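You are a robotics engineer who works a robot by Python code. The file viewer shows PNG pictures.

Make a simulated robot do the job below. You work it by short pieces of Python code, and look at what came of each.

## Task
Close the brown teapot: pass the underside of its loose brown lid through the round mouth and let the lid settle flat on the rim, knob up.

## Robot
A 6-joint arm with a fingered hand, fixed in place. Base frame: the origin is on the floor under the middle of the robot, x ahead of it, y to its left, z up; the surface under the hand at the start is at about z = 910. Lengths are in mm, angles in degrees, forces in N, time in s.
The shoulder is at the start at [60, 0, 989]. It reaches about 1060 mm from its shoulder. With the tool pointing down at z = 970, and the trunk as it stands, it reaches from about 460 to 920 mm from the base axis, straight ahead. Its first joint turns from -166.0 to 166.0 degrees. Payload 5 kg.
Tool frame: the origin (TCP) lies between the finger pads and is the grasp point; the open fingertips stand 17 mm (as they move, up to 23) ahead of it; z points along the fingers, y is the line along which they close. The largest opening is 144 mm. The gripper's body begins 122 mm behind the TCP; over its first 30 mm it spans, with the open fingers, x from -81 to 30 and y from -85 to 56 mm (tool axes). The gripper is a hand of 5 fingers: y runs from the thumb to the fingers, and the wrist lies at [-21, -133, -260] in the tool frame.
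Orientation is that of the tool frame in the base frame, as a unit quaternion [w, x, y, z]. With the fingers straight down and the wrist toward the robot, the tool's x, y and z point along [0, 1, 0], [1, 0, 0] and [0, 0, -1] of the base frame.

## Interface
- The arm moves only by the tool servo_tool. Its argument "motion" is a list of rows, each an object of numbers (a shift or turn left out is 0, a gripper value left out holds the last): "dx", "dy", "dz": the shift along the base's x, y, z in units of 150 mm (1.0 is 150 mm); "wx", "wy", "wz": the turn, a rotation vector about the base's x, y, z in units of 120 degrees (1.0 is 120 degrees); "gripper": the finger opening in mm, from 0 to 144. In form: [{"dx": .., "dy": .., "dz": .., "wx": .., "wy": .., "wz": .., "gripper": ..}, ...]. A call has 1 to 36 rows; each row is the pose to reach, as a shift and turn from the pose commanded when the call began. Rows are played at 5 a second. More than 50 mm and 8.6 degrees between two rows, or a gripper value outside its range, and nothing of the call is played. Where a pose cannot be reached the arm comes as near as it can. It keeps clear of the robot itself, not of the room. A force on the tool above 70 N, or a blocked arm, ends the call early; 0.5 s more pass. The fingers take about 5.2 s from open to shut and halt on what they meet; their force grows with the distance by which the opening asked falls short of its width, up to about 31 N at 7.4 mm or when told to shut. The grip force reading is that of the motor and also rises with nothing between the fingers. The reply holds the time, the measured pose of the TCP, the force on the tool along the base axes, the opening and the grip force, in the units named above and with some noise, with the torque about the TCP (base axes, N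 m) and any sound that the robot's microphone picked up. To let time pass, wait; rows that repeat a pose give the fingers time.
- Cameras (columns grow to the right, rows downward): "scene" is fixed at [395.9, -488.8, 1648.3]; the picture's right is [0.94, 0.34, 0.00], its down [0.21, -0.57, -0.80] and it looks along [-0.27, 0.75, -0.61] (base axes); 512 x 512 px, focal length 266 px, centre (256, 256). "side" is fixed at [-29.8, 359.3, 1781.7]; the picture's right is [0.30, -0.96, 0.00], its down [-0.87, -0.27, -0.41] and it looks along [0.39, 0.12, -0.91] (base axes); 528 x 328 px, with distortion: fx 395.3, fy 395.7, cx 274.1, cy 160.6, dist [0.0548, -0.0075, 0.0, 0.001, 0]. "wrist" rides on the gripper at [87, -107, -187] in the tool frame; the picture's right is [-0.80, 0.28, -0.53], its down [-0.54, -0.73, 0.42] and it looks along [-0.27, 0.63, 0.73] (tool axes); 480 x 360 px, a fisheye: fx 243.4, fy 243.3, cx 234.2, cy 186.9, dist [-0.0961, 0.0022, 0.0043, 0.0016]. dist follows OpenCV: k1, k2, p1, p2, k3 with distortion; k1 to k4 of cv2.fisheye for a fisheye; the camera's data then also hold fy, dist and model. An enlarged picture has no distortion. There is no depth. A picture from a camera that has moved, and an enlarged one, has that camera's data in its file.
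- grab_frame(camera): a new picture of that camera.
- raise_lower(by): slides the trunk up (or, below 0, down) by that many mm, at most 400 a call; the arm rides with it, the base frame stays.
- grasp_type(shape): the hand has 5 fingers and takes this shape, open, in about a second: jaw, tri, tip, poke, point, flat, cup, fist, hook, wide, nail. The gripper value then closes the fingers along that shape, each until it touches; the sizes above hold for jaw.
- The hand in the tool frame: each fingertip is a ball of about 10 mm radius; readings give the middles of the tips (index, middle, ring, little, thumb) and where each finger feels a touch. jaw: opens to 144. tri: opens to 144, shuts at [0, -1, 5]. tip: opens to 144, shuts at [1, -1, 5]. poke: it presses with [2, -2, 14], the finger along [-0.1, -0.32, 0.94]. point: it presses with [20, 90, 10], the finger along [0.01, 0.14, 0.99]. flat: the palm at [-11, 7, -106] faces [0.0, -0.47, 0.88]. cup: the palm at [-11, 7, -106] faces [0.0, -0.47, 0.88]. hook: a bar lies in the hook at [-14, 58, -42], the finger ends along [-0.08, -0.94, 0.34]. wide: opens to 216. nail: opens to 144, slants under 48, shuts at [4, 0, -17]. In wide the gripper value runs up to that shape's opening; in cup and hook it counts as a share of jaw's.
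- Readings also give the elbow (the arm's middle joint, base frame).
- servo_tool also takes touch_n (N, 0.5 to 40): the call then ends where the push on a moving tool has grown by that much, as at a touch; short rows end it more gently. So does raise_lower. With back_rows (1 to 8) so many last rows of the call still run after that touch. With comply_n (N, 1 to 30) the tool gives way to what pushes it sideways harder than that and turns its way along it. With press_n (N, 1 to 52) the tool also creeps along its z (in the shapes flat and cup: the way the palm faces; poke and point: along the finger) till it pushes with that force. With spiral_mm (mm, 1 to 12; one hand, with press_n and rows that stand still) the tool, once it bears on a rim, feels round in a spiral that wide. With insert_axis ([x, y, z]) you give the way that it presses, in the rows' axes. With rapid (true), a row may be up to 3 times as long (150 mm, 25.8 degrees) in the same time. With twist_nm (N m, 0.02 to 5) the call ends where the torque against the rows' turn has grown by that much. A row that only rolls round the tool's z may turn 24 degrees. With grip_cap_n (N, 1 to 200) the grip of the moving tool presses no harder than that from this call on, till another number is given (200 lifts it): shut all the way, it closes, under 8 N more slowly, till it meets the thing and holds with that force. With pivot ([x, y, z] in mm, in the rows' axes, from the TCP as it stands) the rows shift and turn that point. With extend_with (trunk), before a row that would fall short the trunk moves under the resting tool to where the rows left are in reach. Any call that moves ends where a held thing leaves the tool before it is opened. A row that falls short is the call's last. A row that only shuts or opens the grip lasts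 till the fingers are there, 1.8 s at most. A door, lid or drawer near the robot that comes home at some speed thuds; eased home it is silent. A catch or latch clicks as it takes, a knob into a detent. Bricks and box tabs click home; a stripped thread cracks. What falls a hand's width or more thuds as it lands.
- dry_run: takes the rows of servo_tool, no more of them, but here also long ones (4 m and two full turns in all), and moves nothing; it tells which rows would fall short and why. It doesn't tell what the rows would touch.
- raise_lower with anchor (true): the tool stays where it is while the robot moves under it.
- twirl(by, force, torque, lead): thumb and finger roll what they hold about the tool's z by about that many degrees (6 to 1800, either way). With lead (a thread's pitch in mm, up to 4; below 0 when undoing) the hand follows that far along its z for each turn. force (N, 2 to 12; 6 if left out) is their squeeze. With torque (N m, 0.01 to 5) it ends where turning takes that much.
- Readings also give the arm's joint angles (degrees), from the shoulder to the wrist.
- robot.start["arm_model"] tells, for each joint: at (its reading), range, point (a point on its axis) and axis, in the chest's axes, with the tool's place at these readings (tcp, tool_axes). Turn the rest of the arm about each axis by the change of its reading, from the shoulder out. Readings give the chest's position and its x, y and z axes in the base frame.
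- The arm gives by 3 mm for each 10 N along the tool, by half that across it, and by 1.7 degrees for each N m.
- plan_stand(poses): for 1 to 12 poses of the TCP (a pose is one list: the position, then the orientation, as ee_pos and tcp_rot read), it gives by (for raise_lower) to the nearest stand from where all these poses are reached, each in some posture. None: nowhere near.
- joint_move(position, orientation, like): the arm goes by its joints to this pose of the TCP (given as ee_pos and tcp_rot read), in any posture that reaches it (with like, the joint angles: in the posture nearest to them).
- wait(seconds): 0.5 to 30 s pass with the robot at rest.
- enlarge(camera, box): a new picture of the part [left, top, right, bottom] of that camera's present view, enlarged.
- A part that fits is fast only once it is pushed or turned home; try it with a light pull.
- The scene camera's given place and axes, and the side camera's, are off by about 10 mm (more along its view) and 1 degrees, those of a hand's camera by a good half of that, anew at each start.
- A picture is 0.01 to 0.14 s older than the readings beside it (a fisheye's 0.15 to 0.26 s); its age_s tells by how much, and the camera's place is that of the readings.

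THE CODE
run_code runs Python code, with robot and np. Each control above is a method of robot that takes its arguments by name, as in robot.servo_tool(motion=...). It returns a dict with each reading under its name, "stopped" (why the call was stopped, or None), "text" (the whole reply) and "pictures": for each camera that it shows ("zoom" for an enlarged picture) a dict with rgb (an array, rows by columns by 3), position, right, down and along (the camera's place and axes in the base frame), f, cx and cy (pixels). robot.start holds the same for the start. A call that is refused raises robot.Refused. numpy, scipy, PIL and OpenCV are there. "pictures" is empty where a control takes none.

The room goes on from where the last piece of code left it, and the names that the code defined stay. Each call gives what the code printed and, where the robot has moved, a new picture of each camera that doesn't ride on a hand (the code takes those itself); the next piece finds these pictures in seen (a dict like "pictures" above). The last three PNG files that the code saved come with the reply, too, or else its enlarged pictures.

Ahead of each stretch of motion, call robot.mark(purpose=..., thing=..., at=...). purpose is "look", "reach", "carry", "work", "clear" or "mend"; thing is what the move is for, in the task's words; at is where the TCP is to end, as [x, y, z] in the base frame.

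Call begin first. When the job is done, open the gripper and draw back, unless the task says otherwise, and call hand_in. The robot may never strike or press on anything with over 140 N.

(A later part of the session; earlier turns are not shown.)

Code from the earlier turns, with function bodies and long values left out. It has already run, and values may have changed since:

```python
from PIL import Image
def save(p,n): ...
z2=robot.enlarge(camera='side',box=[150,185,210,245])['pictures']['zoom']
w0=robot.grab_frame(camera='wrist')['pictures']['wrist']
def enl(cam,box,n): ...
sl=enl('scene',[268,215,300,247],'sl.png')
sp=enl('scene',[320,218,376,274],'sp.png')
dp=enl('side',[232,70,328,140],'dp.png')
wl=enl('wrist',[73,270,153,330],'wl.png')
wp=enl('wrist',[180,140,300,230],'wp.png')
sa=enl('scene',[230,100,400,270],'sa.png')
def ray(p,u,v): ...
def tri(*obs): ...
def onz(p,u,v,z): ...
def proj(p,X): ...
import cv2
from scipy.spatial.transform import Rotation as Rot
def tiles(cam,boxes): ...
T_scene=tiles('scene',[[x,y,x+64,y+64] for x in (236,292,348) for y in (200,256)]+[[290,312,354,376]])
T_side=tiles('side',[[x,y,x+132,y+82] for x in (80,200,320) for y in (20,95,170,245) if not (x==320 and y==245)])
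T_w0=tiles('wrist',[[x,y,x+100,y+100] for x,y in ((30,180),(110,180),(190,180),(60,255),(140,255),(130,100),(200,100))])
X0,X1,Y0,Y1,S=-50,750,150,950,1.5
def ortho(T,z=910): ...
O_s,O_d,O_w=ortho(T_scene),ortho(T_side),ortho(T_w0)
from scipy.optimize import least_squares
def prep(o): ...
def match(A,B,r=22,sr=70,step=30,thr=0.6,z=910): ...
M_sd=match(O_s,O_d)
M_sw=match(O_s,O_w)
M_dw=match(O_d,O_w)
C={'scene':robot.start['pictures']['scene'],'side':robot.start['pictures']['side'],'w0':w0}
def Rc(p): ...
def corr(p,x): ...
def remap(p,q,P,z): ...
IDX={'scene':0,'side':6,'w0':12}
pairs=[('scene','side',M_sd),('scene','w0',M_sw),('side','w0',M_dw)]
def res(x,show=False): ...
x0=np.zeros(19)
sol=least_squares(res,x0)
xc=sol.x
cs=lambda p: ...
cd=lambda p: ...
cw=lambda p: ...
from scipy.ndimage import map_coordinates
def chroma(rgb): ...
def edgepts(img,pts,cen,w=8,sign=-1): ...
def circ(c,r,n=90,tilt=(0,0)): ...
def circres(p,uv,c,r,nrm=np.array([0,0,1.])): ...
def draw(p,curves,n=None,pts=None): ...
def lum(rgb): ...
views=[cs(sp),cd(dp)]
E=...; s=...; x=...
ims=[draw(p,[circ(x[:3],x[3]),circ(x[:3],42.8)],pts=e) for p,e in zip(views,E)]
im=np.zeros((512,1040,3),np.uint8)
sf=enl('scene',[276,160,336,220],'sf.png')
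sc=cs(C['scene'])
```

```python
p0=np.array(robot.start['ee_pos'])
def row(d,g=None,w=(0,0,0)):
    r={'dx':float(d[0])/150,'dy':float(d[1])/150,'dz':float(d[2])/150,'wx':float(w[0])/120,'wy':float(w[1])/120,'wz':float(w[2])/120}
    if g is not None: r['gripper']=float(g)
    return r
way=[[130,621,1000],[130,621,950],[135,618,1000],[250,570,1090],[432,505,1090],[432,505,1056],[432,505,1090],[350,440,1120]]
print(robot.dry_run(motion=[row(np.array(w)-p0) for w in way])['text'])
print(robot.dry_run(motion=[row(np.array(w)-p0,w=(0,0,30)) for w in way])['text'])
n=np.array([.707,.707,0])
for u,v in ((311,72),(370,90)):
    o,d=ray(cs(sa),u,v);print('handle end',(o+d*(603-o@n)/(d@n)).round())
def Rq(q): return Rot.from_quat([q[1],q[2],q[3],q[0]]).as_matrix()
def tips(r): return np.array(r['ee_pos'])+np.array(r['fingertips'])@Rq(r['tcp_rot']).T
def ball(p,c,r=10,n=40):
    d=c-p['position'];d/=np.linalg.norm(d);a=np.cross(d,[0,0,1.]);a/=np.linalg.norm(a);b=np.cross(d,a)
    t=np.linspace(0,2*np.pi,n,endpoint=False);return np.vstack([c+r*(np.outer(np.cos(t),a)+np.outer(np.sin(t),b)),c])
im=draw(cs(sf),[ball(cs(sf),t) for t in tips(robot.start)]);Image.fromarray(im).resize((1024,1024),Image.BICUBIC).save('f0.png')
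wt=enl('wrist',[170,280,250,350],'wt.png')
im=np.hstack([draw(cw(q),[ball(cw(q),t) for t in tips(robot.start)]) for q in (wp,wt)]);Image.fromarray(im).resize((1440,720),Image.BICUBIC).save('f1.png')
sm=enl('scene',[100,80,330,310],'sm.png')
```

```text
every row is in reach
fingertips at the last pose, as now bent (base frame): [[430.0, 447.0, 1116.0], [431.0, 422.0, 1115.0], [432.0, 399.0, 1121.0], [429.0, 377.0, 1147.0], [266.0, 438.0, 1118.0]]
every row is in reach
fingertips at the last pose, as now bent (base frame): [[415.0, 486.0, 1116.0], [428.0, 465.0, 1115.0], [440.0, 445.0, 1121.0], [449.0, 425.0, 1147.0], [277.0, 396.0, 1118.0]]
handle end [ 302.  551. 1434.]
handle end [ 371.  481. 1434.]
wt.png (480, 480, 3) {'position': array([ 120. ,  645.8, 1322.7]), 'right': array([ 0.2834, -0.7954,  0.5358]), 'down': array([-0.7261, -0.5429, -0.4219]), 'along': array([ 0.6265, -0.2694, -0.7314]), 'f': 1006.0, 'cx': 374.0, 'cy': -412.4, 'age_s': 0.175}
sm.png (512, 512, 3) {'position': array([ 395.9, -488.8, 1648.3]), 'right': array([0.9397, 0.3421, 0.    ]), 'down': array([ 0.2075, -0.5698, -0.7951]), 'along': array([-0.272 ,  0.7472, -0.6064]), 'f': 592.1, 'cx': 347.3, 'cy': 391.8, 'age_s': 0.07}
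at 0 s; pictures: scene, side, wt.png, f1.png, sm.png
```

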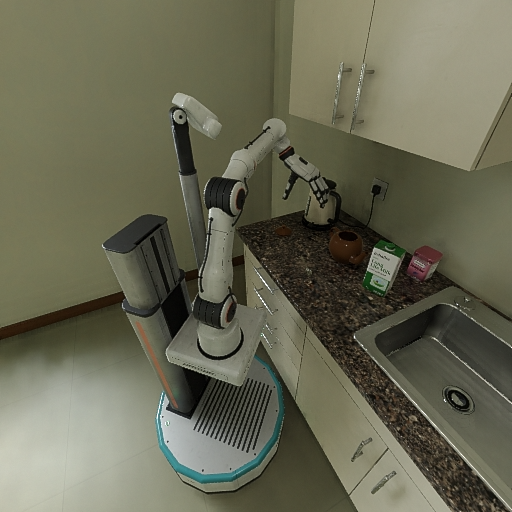

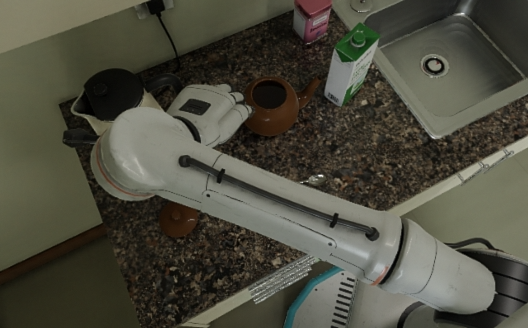

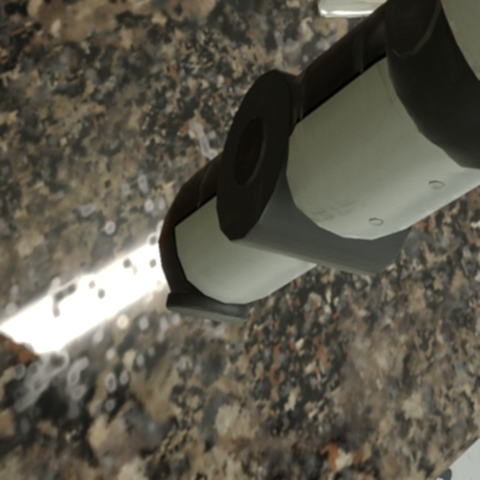

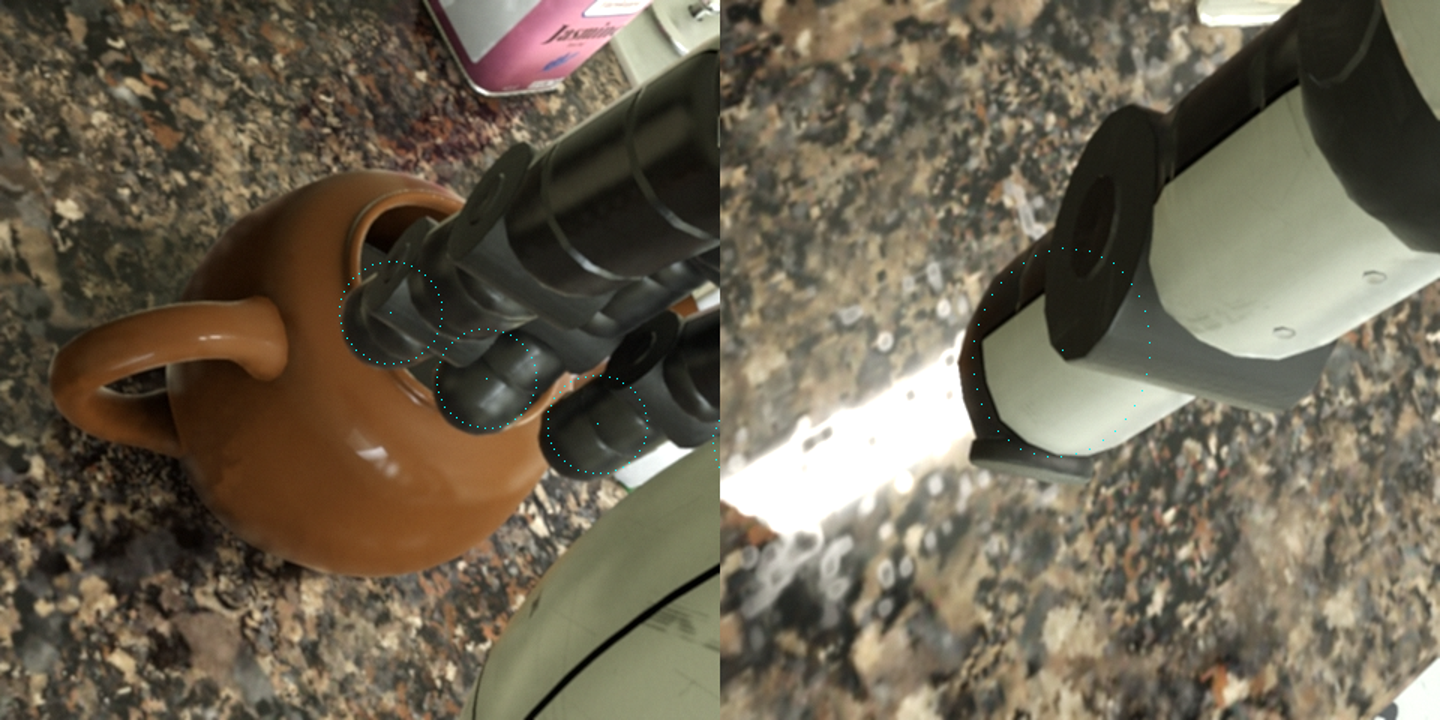

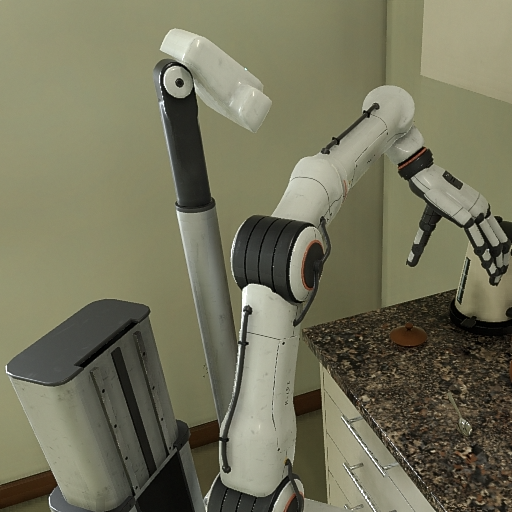

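View /workdir/runs/start0/f0.png

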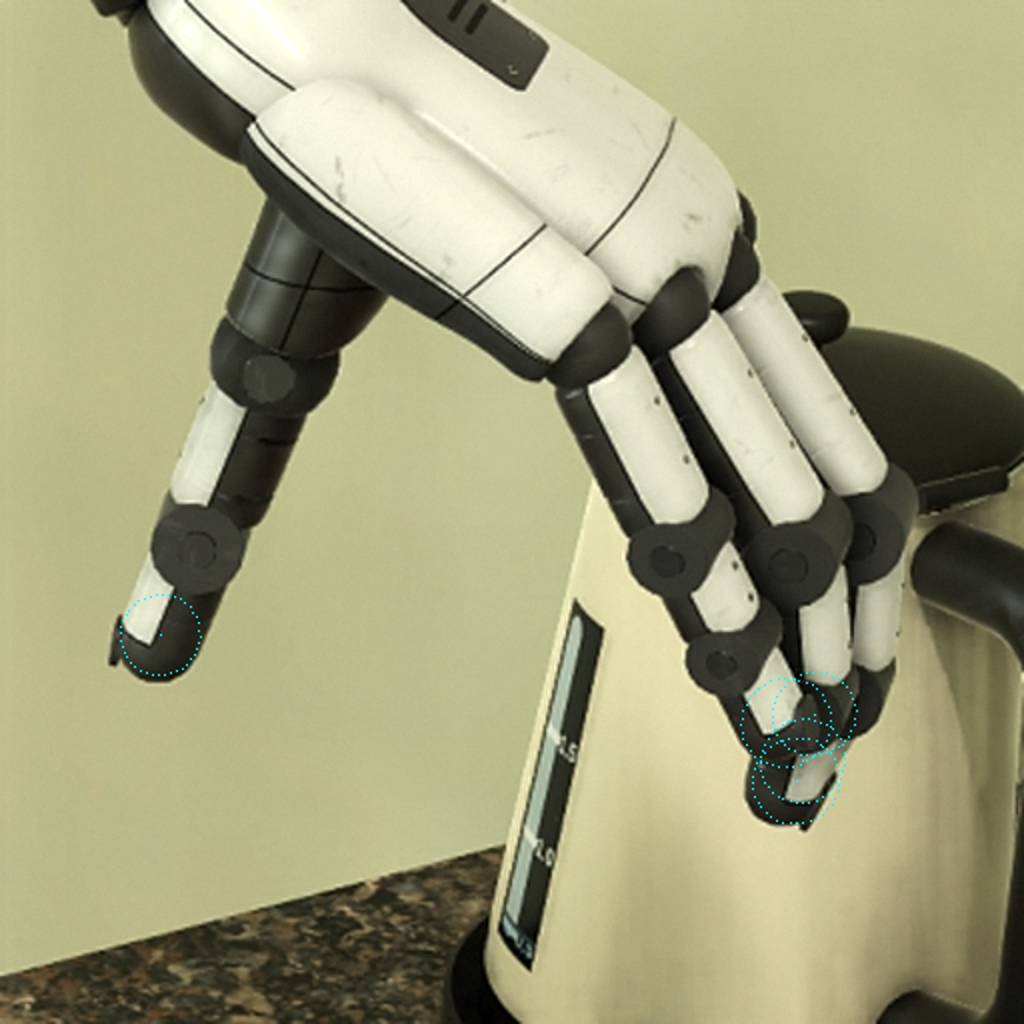

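```python
cmd=p0.copy();grip=144.
def ease(t): return t*t*(3-2*t)
def go(target,n,g=None,via=None,hold=0,**kw):
    global cmd,grip
    target=np.array(target,float);rows=[]
    ctrl=[cmd]+[np.array(v,float) for v in (via or [])]+[target]
    for i in range(1,n+1):
        s=ease(i/n);P=ctrl
        while len(P)>1: P=[a+(b-a)*s for a,b in zip(P[:-1],P[1:])]
        rows.append(row(P[0]-cmd,None if g is None else grip+(g-grip)*i/n))
    rows+=[rows[-1]]*hold
    r=robot.servo_tool(motion=rows,**kw)
    cmd=target if not r['stopped'] else np.array(r['ee_pos'])
    if g is not None: grip=g
    print(r['text']);return r
robot.mark(purpose='reach',thing='knob of the brown lid',at=[129,621,950])
r=robot.grasp_type(shape='tri');print(r['text'])
r1=go([129,621,990],19,g=42,via=[[135,617,1050]])
print(tips(r1).round(1))
w1=robot.grab_frame(camera='wrist')['pictures']['wrist'];save(w1,'w1.png')
s1=enl('scene',[260,195,308,243],'s1.png')
```

```text
t: 0.9
ee_pos: [227.2, 560.1, 1136.7]
tcp_rot: [0.0, 0.708, 0.706, 0.0]
wrist_force: [-0.6, 0.3, 0.7]
moment: [-0.01, 0.01, -0.02]
width: 142.1
gripper_force: 0.1
shape: tri
fingertips: [[11.6, 81.3, 4.8], [-12.9, 81.3, 6.2], [-36.2, -10.3, -75.7], [-52.1, -13.4, -78.7], [0.1, -82.5, 3.4]]
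joint angles: [-86.5, 15.5, 0.0, 69.0, -74.0, 112.8, 46.9]
elbow: [69.8, 131.2, 1318.6]
trunk travel left (down, up): [-398.0, 192.0]
chest position: [-0.4, 2.5, 990.1]
chest axes: [[1.0, 0.0, 0.0002], [0.0, 1.0, -0.0019], [-0.0002, 0.0019, 1.0]]
t: 5.8
ee_pos: [127.1, 618.8, 991.2]
tcp_rot: [0.0, 0.707, 0.707, 0.0]
wrist_force: [-0.3, 0.3, -0.3]
moment: [0.02, 0.0, -0.01]
width: 41.9
gripper_force: 0.1
shape: tri
fingertips: [[13.3, 30.7, 6.2], [-11.8, 31.4, 5.4], [-35.6, -10.1, -79.1], [-51.1, -11.2, -88.4], [0.0, -31.8, 3.9]]
joint angles: [-96.3, 25.7, 0.0, 75.2, -68.9, 102.7, 69.5]
elbow: [37.2, 187.5, 1289.4]
joints allow a turn about the tool's z of: [40.0, -190.0]
trunk travel left (down, up): [-398.0, 192.0]
chest position: [-0.7, 2.7, 990.1]
chest axes: [[1.0, 0.0, 0.0005], [0.0, 1.0, -0.0021], [-0.0005, 0.0021, 1.0]]
[[ 157.8  632.1  985. ]
 [ 158.5  607.   985.8]
 [ 117.   583.2 1070.3]
 [ 115.9  567.7 1079.6]
 [  95.3  618.8  987.3]]
s1.png (512, 512, 3) {'position': array([ 395.9, -488.8, 1648.3]), 'right': array([0.9397, 0.3421, 0.    ]), 'down': array([ 0.2075, -0.5698, -0.7951]), 'along': array([-0.272 ,  0.7472, -0.6064]), 'f': 2837.2, 'cx': -42.7, 'cy': 650.7, 'age_s': 0.111}
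at 6 s; pictures: scene, side, w1.png, s1.png
```

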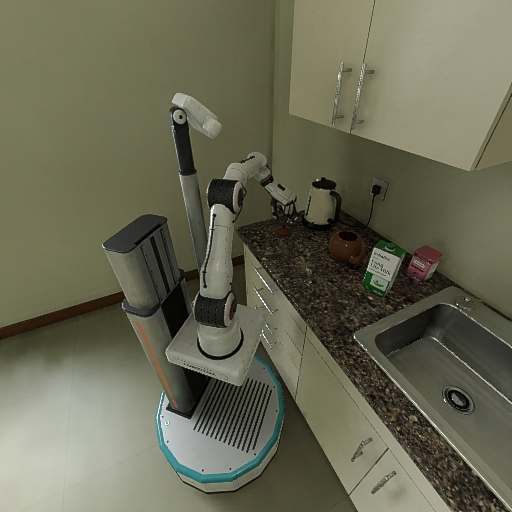

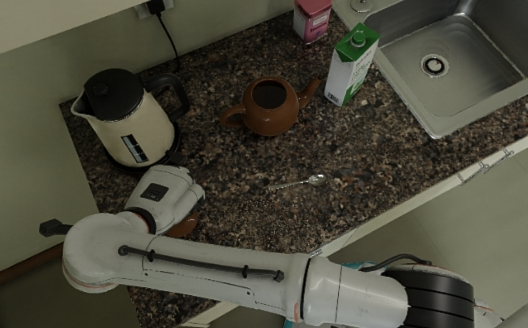

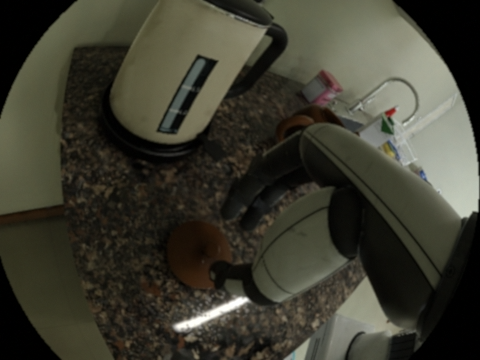

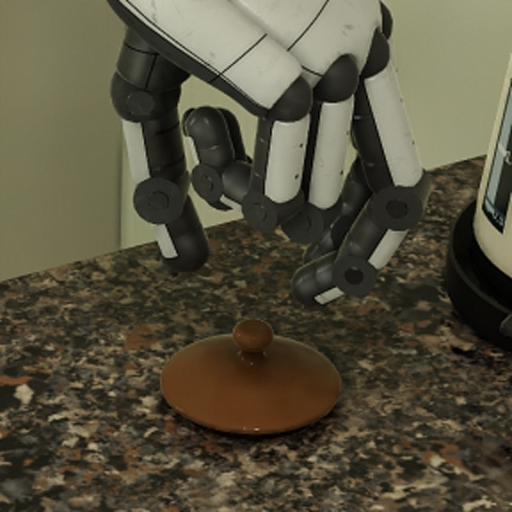

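```python
rs=[]
def enl(cam,box,n=None):
    r=robot.enlarge(camera=cam,box=[int(b) for b in box]);p=r['pictures']['zoom']
    if n: save(p,n)
    rs.append(r);return p
T_w1=[enl('wrist',[x,y,x+100,y+100]) for x,y in ((60,60),(70,150),(150,130),(80,240),(160,250),(210,70))]
wl1=enl('wrist',[160,185,280,305])
dp1=enl('side',[232,70,312,120])
dl1=enl('side',[150,195,230,245])
print([k for k in rs[-1]]);print([r['pictures']['zoom']['position'] for r in rs[:7]],w1['position'])
O_w1=ortho(T_w1)
M_sw1=match(O_s,O_w1);M_ww1=match(O_w,O_w1);M_dw1=match(O_d,O_w1)
C['w1']=T_w1[0];IDX['w1']=12
pairs+=[('scene','w1',M_sw1),('w0','w1',M_ww1),('side','w1',M_dw1)]
WV=['w0','w1']
def cam(k,p,x):
    q=corr(p,x[IDX[k]:IDX[k]+6])
    if k in WV: i=19+6*WV.index(k);q=corr(q,x[i:i+6])
    return q
def res(x,show=False):
    z=x[18];r=[]
    Q={k:cam(k,C[k],x) for k in C}
    for a,b,M in pairs:
        e=(remap(C[a],Q[a],M[:,:3],z)-remap(C[b],Q[b],M[:,3:],z))[:,:2]
        if show: print(a,b,e.std(0))
        r.append(e.ravel()/0.4)
    r+= [x[0:3]/[6,6,12],x[3:6]/0.6,x[6:9]/[6,6,12],x[9:12]/0.6,x[12:15]/[3.5,3.5,6],x[15:18]/0.35,[(z-910)/3]]
    r.append((x[19:].reshape(-1,6)/[.5,.5,.5,.08,.08,.08]).ravel())
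    return np.concatenate(r)
sol=least_squares(res,np.r_[xc,np.zeros(12)]);x1=sol.x;res(x1,True)
np.set_printoptions(suppress=True);print(x1.round(2));print(np.sqrt(np.diag(np.linalg.inv(sol.jac.T@sol.jac))).round(2))
kn=tri((cam('scene',sl,x1),252,183),(cam('side',z2,x1),240,163),(cam('w0',wl,x1),306,187));print('knob',kn)
kn=kn[0]
for nme,q in (('f0',cam('scene',s1,x1)),('f1',cam('w1',wl1,x1))):
    im=draw(q,[ball(q,t) for t in tips(r1)]+[circ(kn,9.6,40),circ(kn-[0,0,25.8],42.3)])
    Image.fromarray(im).resize((im.shape[1]*2,im.shape[0]*2),Image.BICUBIC).save(nme+'.png')
```

```text
['stopped', 'text', '6.59 times; it has an f, cx and cy of its own', 'pictures']
[array([  20. ,  706.1, 1177.8]), array([  20. ,  706.1, 1177.8]), array([  20. ,  706.1, 1177.8]), array([  20. ,  706.1, 1177.8]), array([  20. ,  706.1, 1177.8]), array([  20. ,  706.1, 1177.8]), array([  20. ,  706.1, 1177.8])] [  20.   706.1 1177.8]
253 84
319 208
267 124
scene side [0.11898403 0.11955817]
scene w0 [0.11459262 0.14351259]
side w0 [0.12688889 0.12586137]
scene w1 [0.14932241 0.13851399]
w0 w1 [0.11054795 0.12191121]
side w1 [0.14111799 0.11834144]
[ -1.15   0.2    2.2   -0.64  -0.47   1.     2.4    2.82   0.21  -0.66
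   0.37  -0.22  -1.11  -0.79   3.34   0.36  -0.14  -0.15 911.21  -0.27
   0.32  -0.65   0.05  -0.08   0.02   0.25  -0.33   0.67  -0.03   0.07
  -0.03]
[4.01 2.73 4.76 0.01 0.14 0.11 3.04 2.73 3.72 0.02 0.07 0.17 2.76 2.76
 3.23 0.11 0.09 0.14 2.36 0.45 0.42 0.36 0.06 0.06 0.06 0.45 0.43 0.36
 0.06 0.06 0.06]
knob (array([128.2, 621.9, 945.6]), [0.0, 0.1, 0.1])
at 6 s; pictures: f0.png, f1.png
```

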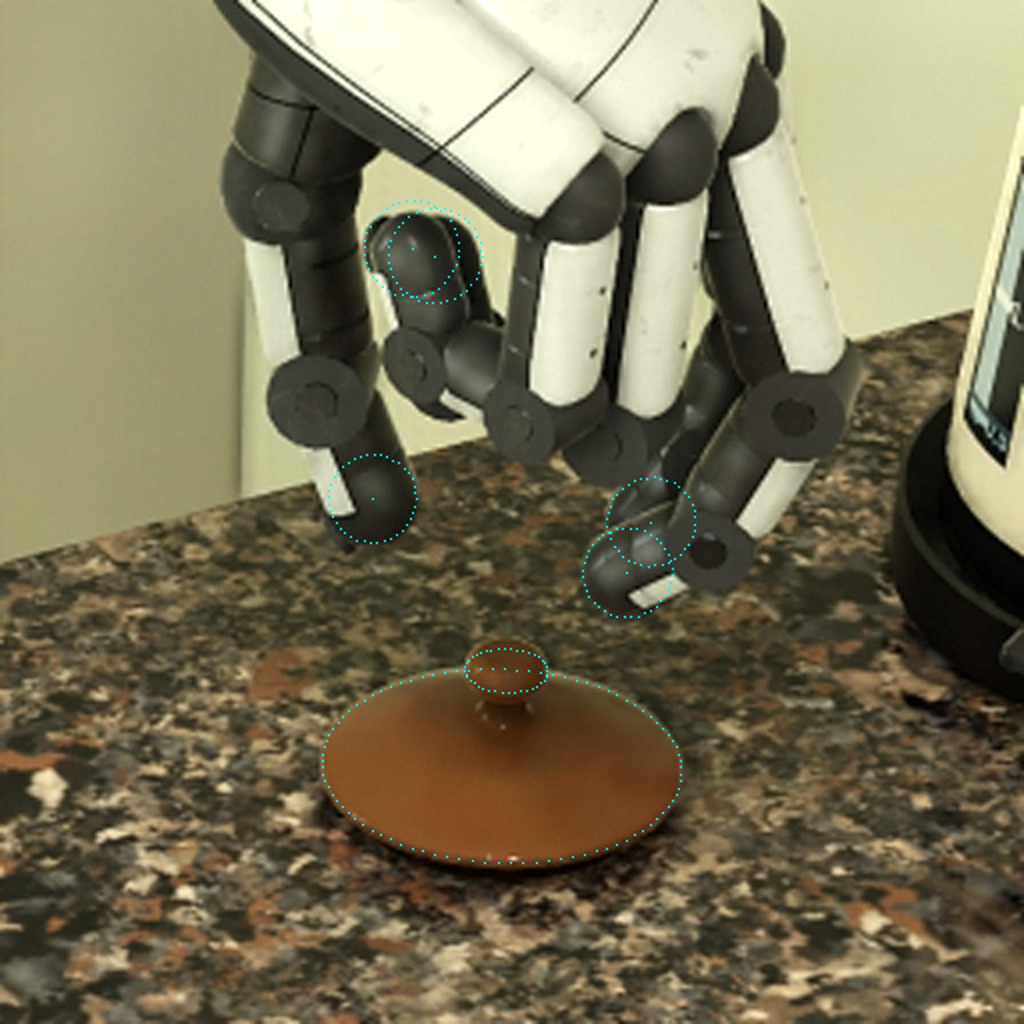

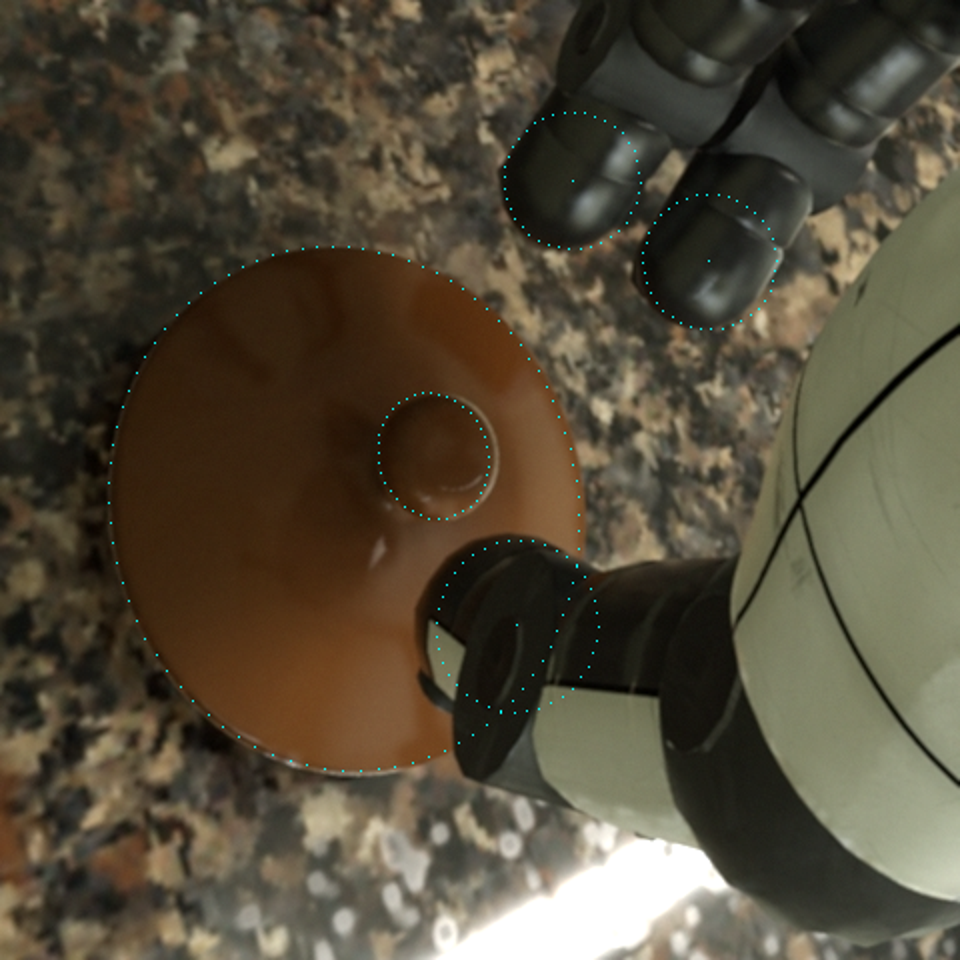

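```python
robot.mark(purpose='reach',thing='knob of the brown lid',at=[126.2,620.7,950])
r2=go(cmd+np.array([-0.9,1.7,-41.0]),7,g=30,touch_n=4)
print(tips(r2).round(1))
s2=enl('scene',[266,209,302,245]);wl2=enl('wrist',[165,180,285,300])
cs=lambda p:corr(p,x1[0:6]);cd=lambda p:corr(p,x1[6:12]);cw=lambda p:corr(p,x1[12:18])
def show(name,q,curves,k=2,pts=None):
    im=draw(q,curves,pts=pts);Image.fromarray(im).resize((int(im.shape[1]*k),int(im.shape[0]*k)),Image.BICUBIC).save(name+'.png')
for nme,q in (('f0',cs(s2)),('f1',cw(wl2))):
    show(nme,q,[ball(q,t) for t in tips(r2)]+[circ(kn,9.6,40),circ(kn-[0,0,25.8],42.3)])
```

```text
t: 8.2
ee_pos: [128.5, 619.5, 949.4]
tcp_rot: [0.001, 0.707, 0.707, 0.0]
wrist_force: [0.1, 0.4, 0.4]
moment: [0.01, 0.01, 0.01]
width: 29.3
gripper_force: 0.1
shape: tri
fingertips: [[12.2, 23.6, 5.5], [-12.5, 23.8, 4.7], [-34.8, -10.4, -79.2], [-51.1, -11.2, -88.4], [-0.2, -25.3, 3.7]]
joint angles: [-96.3, 26.9, 0.0, 79.2, -66.8, 97.0, 75.2]
elbow: [42.9, 195.0, 1284.1]
joints allow a turn about the tool's z of: [50.0, -80.0]
trunk travel left (down, up): [-398.0, 192.0]
chest position: [-0.7, 2.8, 990.1]
chest axes: [[1.0, 0.0, 0.0005], [0.0, 1.0, -0.0022], [-0.0005, 0.0022, 1.0]]
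[[ 152.1  631.7  943.9]
 [ 152.3  607.   944.8]
 [ 118.   584.8 1028.6]
 [ 117.2  568.5 1037.9]
 [ 103.2  619.3  945.7]]
at 8 s; pictures: scene, side, f0.png, f1.png
```

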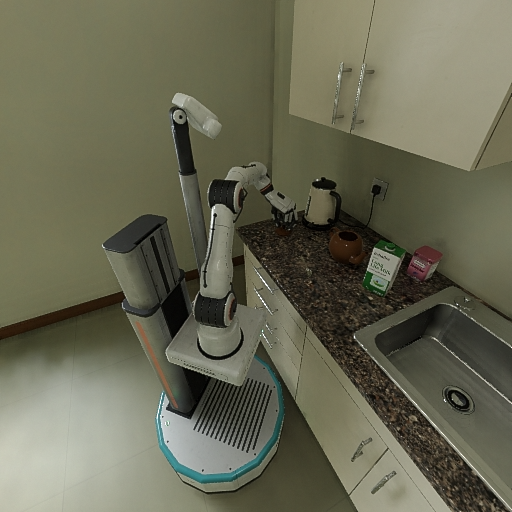

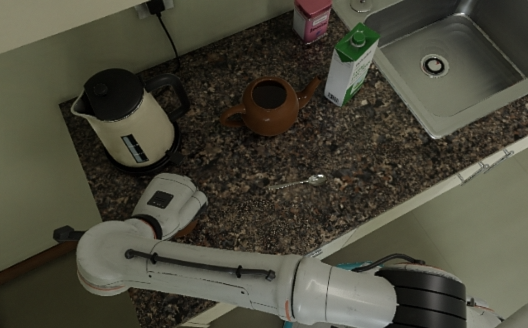

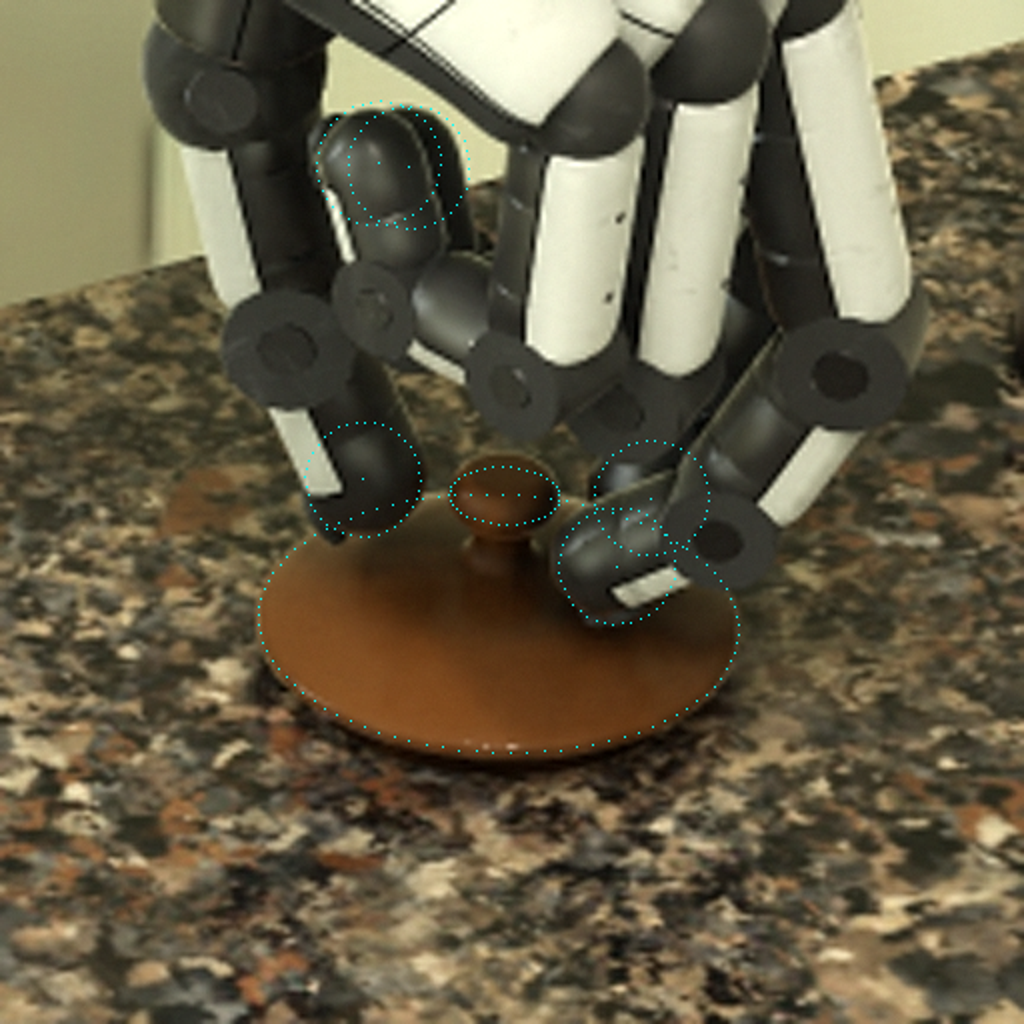

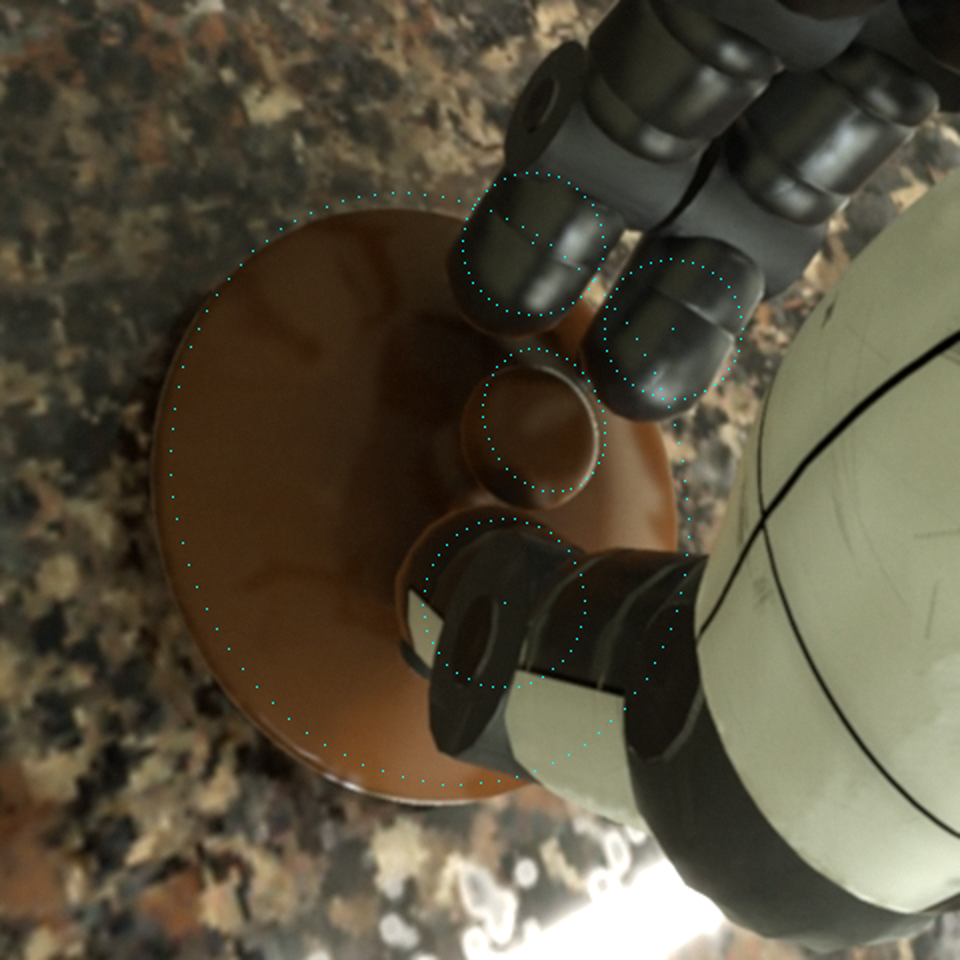

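```python
print({a:b for a,b in wl2.items() if a!='rgb'});print({a:b for a,b in wl1.items() if a!='rgb'})
T_w2=[enl('wrist',[x,y,x+100,y+100]) for x,y in ((60,60),(70,150),(150,110),(80,240),(160,255),(210,60))]
print([ (t['position'],t['along']) for t in T_w2[:2]])
wl2b=enl('wrist',[165,180,285,300])
zc=x1[18]
OC_s=ortho([cs(t) for t in T_scene],zc);OC_d=ortho([cd(t) for t in T_side],zc);OC_w=ortho([cam('w0',t,x1) for t in T_w0],zc)
def locate(T,refs):
    O=ortho([cw(t) for t in T],zc);M=np.vstack([match(R,O,sr=25,step=20,z=zc) for R in refs]);p=cw(T[0])
    s=least_squares(lambda x:np.r_[((remap(p,corr(p,x),M[:,3:],zc)-M[:,:3])[:,:2]).ravel()/.4,x/[2,2,2,.4,.4,.4]],np.zeros(6))
    print('pose fix',s.x.round(2),'base shift',(corr(p,s.x)['position']-p['position']).round(2),'rms',(s.fun[:-6].std()*.4).round(2));return s.x
d2=locate(T_w2,[OC_w,OC_d])
q=corr(cw(wl2b),d2)
show('f1',q,[ball(q,t) for t in tips(r2)]+[circ(kn,9.6,40),circ(kn-[0,0,25.8],42.3)])
```

```text
{'position': array([  19.1,  706.8, 1135.3]), 'right': array([ 0.2828, -0.796 ,  0.5353]), 'down': array([-0.7256, -0.5424, -0.4234]), 'along': array([ 0.6273, -0.2687, -0.731 ]), 'f': 848.2, 'cx': 278.8, 'cy': 24.6, 'age_s': 0.178}
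{'position': array([  20. ,  706.1, 1177.8]), 'right': array([ 0.284 , -0.7959,  0.5346]), 'down': array([-0.725 , -0.5432, -0.4235]), 'along': array([ 0.6275, -0.2673, -0.7313]), 'f': 829.0, 'cx': 299.6, 'cy': 6.8, 'age_s': 0.182}
[(array([  19.1,  706.8, 1135.3]), array([ 0.6273, -0.2687, -0.731 ])), (array([  19.1,  706.8, 1135.3]), array([ 0.6273, -0.2687, -0.731 ]))]
463 438
255 245
pose fix [ 2.74 -2.24 -0.95  0.04 -0.02 -0.09] base shift [ 1.79 -0.7   3.11] rms 0.14
at 8 s; pictures: f1.png
```

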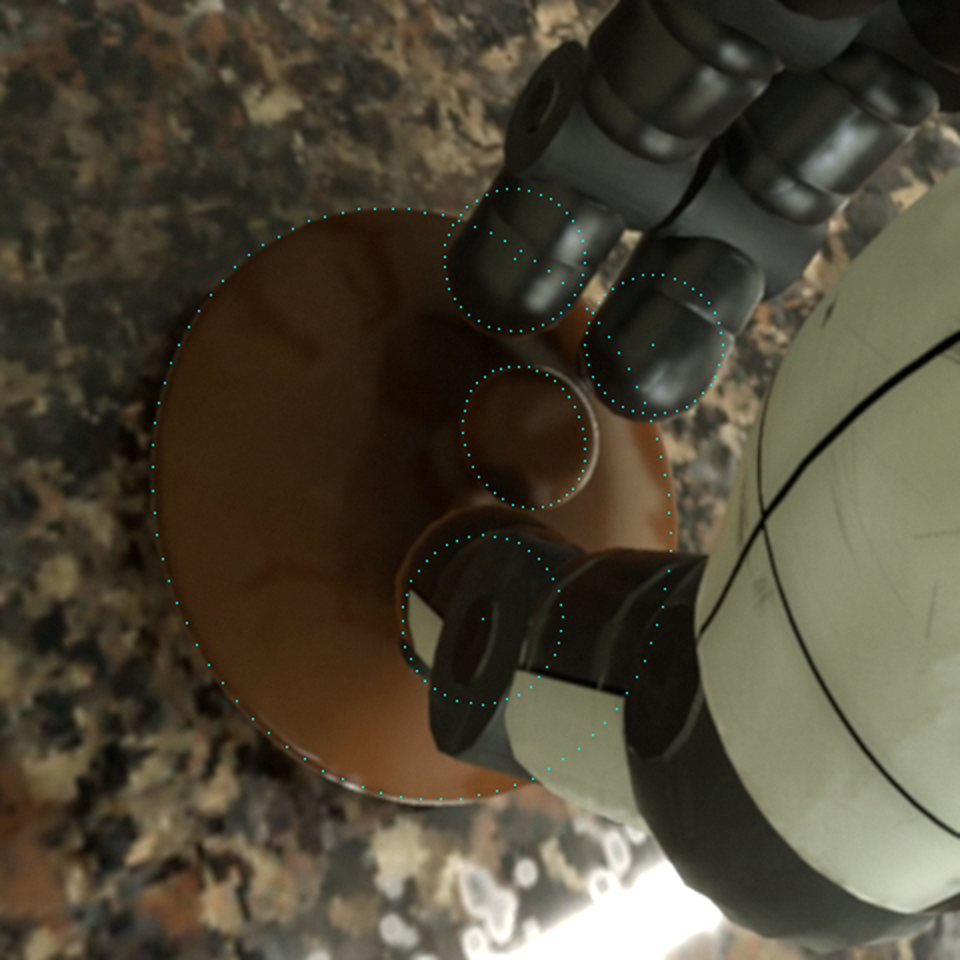

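```python
robot.mark(purpose='reach',thing='knob of the brown lid',at=[127,621,949.5])
d=np.array([0,1.2,0.3])
r3=robot.servo_tool(motion=[row(d,28),row(d,0),row(d,0)],grip_cap_n=7.5);cmd=cmd+d;grip=0.
print(r3['text']);print(tips(r3).round(1))
s3=enl('scene',[266,209,302,245]);wl3=enl('wrist',[165,180,285,300]);print(wl3['position']-[-107,87,187])
for nme,q in (('f0',cs(s3)),('f1',cw(wl3))):
    show(nme,q,[ball(q,t) for t in tips(r3)]+[circ(kn,9.6,40),circ(kn-[0,0,25.8],42.3)])
```

```text
t: 10.0
ee_pos: [127.2, 621.7, 949.7]
tcp_rot: [0.0, 0.707, 0.707, 0.0]
wrist_force: [0.7, 0.4, 0.7]
mean force: [0.2, 0.01, -0.16]
moment: [-0.01, -0.01, -0.01]
width: 13.1
gripper_force: 6.9
shape: tri
fingertips: [[12.1, 15.1, 5.0], [-11.1, 16.0, 4.8], [-34.8, -9.2, -86.6], [-50.7, -9.9, -95.8], [-0.6, -17.4, 3.9]]
touch: [[6.0, 8.8, 4.8], [-6.2, 10.6, 6.7], -, -, [0.4, -7.6, 4.2]]
joint angles: [-96.2, 27.2, 0.0, 78.8, -66.9, 97.2, 75.0]
elbow: [40.7, 194.2, 1285.1]
joints allow a turn about the tool's z of: [50.0, -80.0]
trunk travel left (down, up): [-398.0, 192.0]
chest position: [-0.7, 2.8, 990.1]
chest axes: [[1.0, 0.0, 0.0005], [0.0, 1.0, -0.0022], [-0.0005, 0.0022, 1.0]]
[[ 142.3  633.8  944.7]
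 [ 143.2  610.6  944.9]
 [ 118.   586.9 1036.3]
 [ 117.3  571.  1045.5]
 [ 109.8  621.1  945.8]]
[127.3 621.8 948.1]
at 10 s; pictures: scene, side, f0.png, f1.png
```

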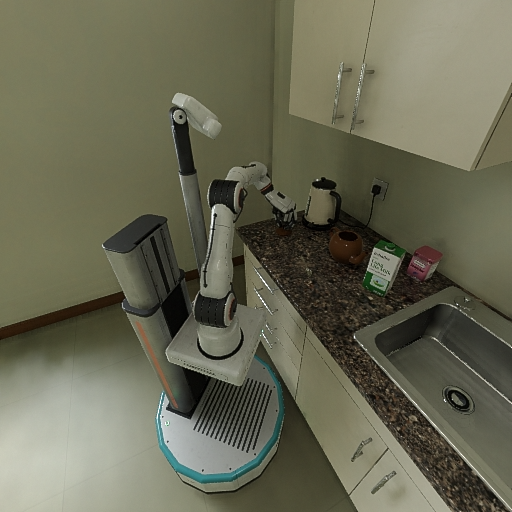

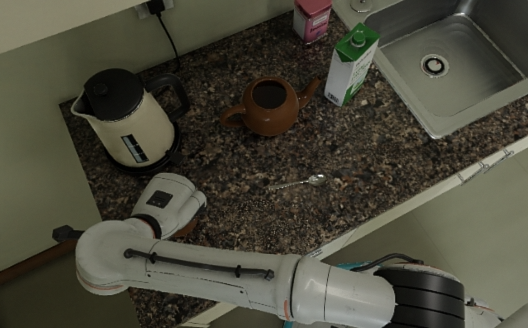

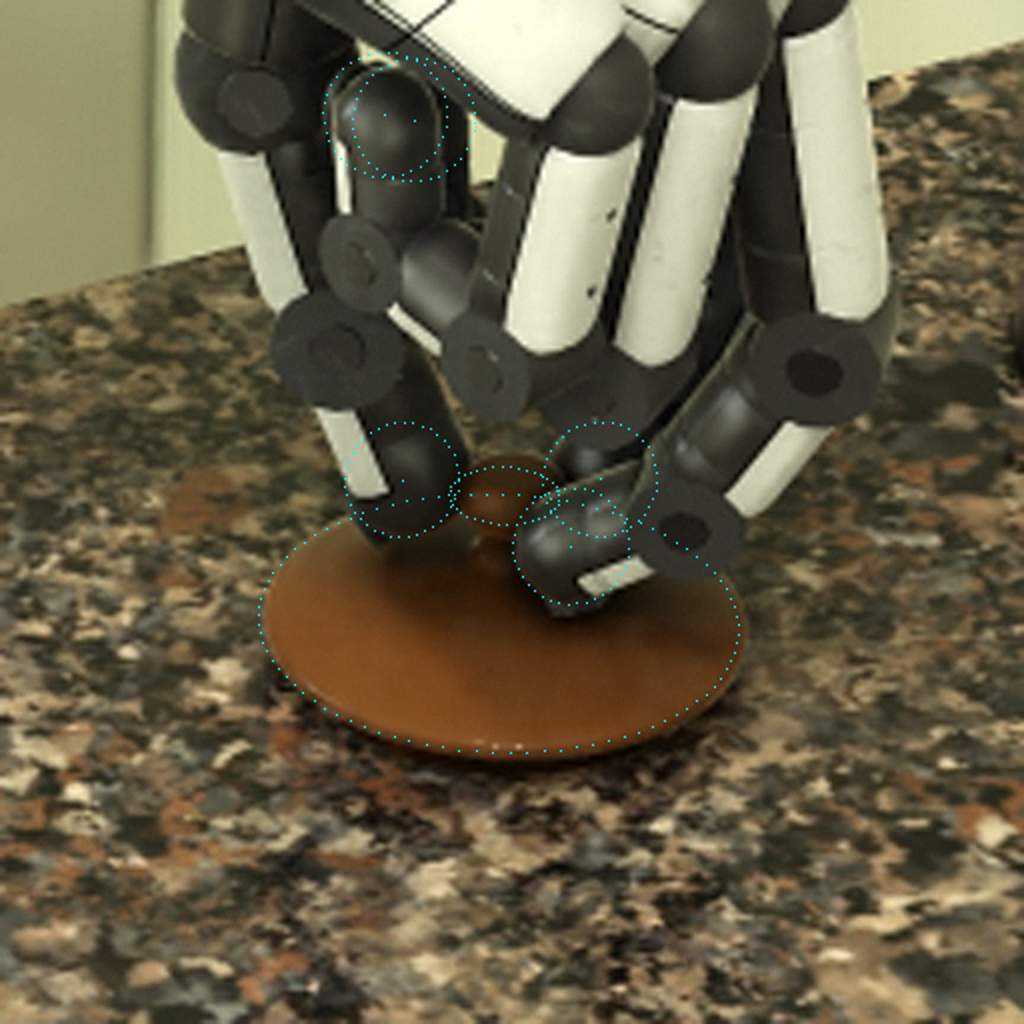

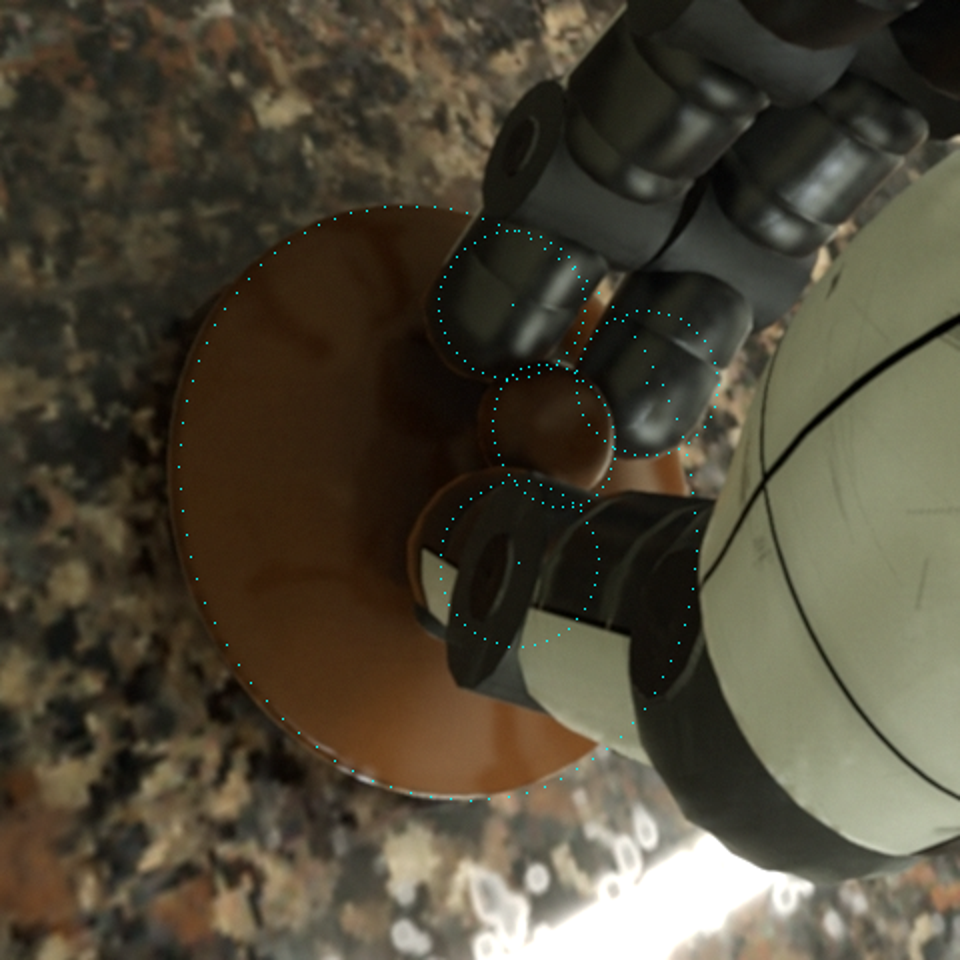

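```python
robot.mark(purpose='carry',thing='brown lid',at=[430,505,1058])
r4=go(cmd+[0,0,35],5)
s4=enl('scene',[266,204,302,240]);wl4=enl('wrist',[165,180,285,300]);print(wl4['position']-[-107,87,187])
k4=kn+[1,0,0]+np.array(r4['ee_pos'])-r3['ee_pos']
for nme,q in (('f0',cs(s4)),('f1',cw(wl4))):
    show(nme,q,[circ(k4,9.6,40),circ(k4-[0,0,25.8],42.3)])
q=cd(dp1);show('f2',q,[],k=2.5)
```

```text
t: 11.3
ee_pos: [128.4, 620.7, 985.0]
tcp_rot: [0.0, 0.707, 0.707, 0.0]
wrist_force: [0.0, 0.5, -0.3]
moment: [0.0, -0.01, 0.0]
width: 11.6
gripper_force: 7.4
shape: tri
fingertips: [[12.6, 15.4, 6.2], [-11.1, 16.0, 4.8], [-36.1, -5.9, -93.2], [-51.7, -8.4, -100.5], [-0.6, -17.4, 3.9]]
touch: [[6.1, 8.6, 5.6], [-6.2, 10.6, 4.9], -, -, [0.4, -7.9, 4.1]]
joint angles: [-96.2, 26.2, 0.0, 75.2, -68.7, 102.0, 70.1]
elbow: [40.6, 189.1, 1289.0]
joints allow a turn about the tool's z of: [40.0, -190.0]
trunk travel left (down, up): [-398.0, 192.0]
chest position: [-0.7, 2.8, 990.1]
chest axes: [[1.0, 0.0, 0.0005], [0.0, 1.0, -0.0022], [-0.0005, 0.0022, 1.0]]
[127.1 621.3 985.3]
at 11 s; pictures: scene, side, f0.png, f1.png, f2.png
```

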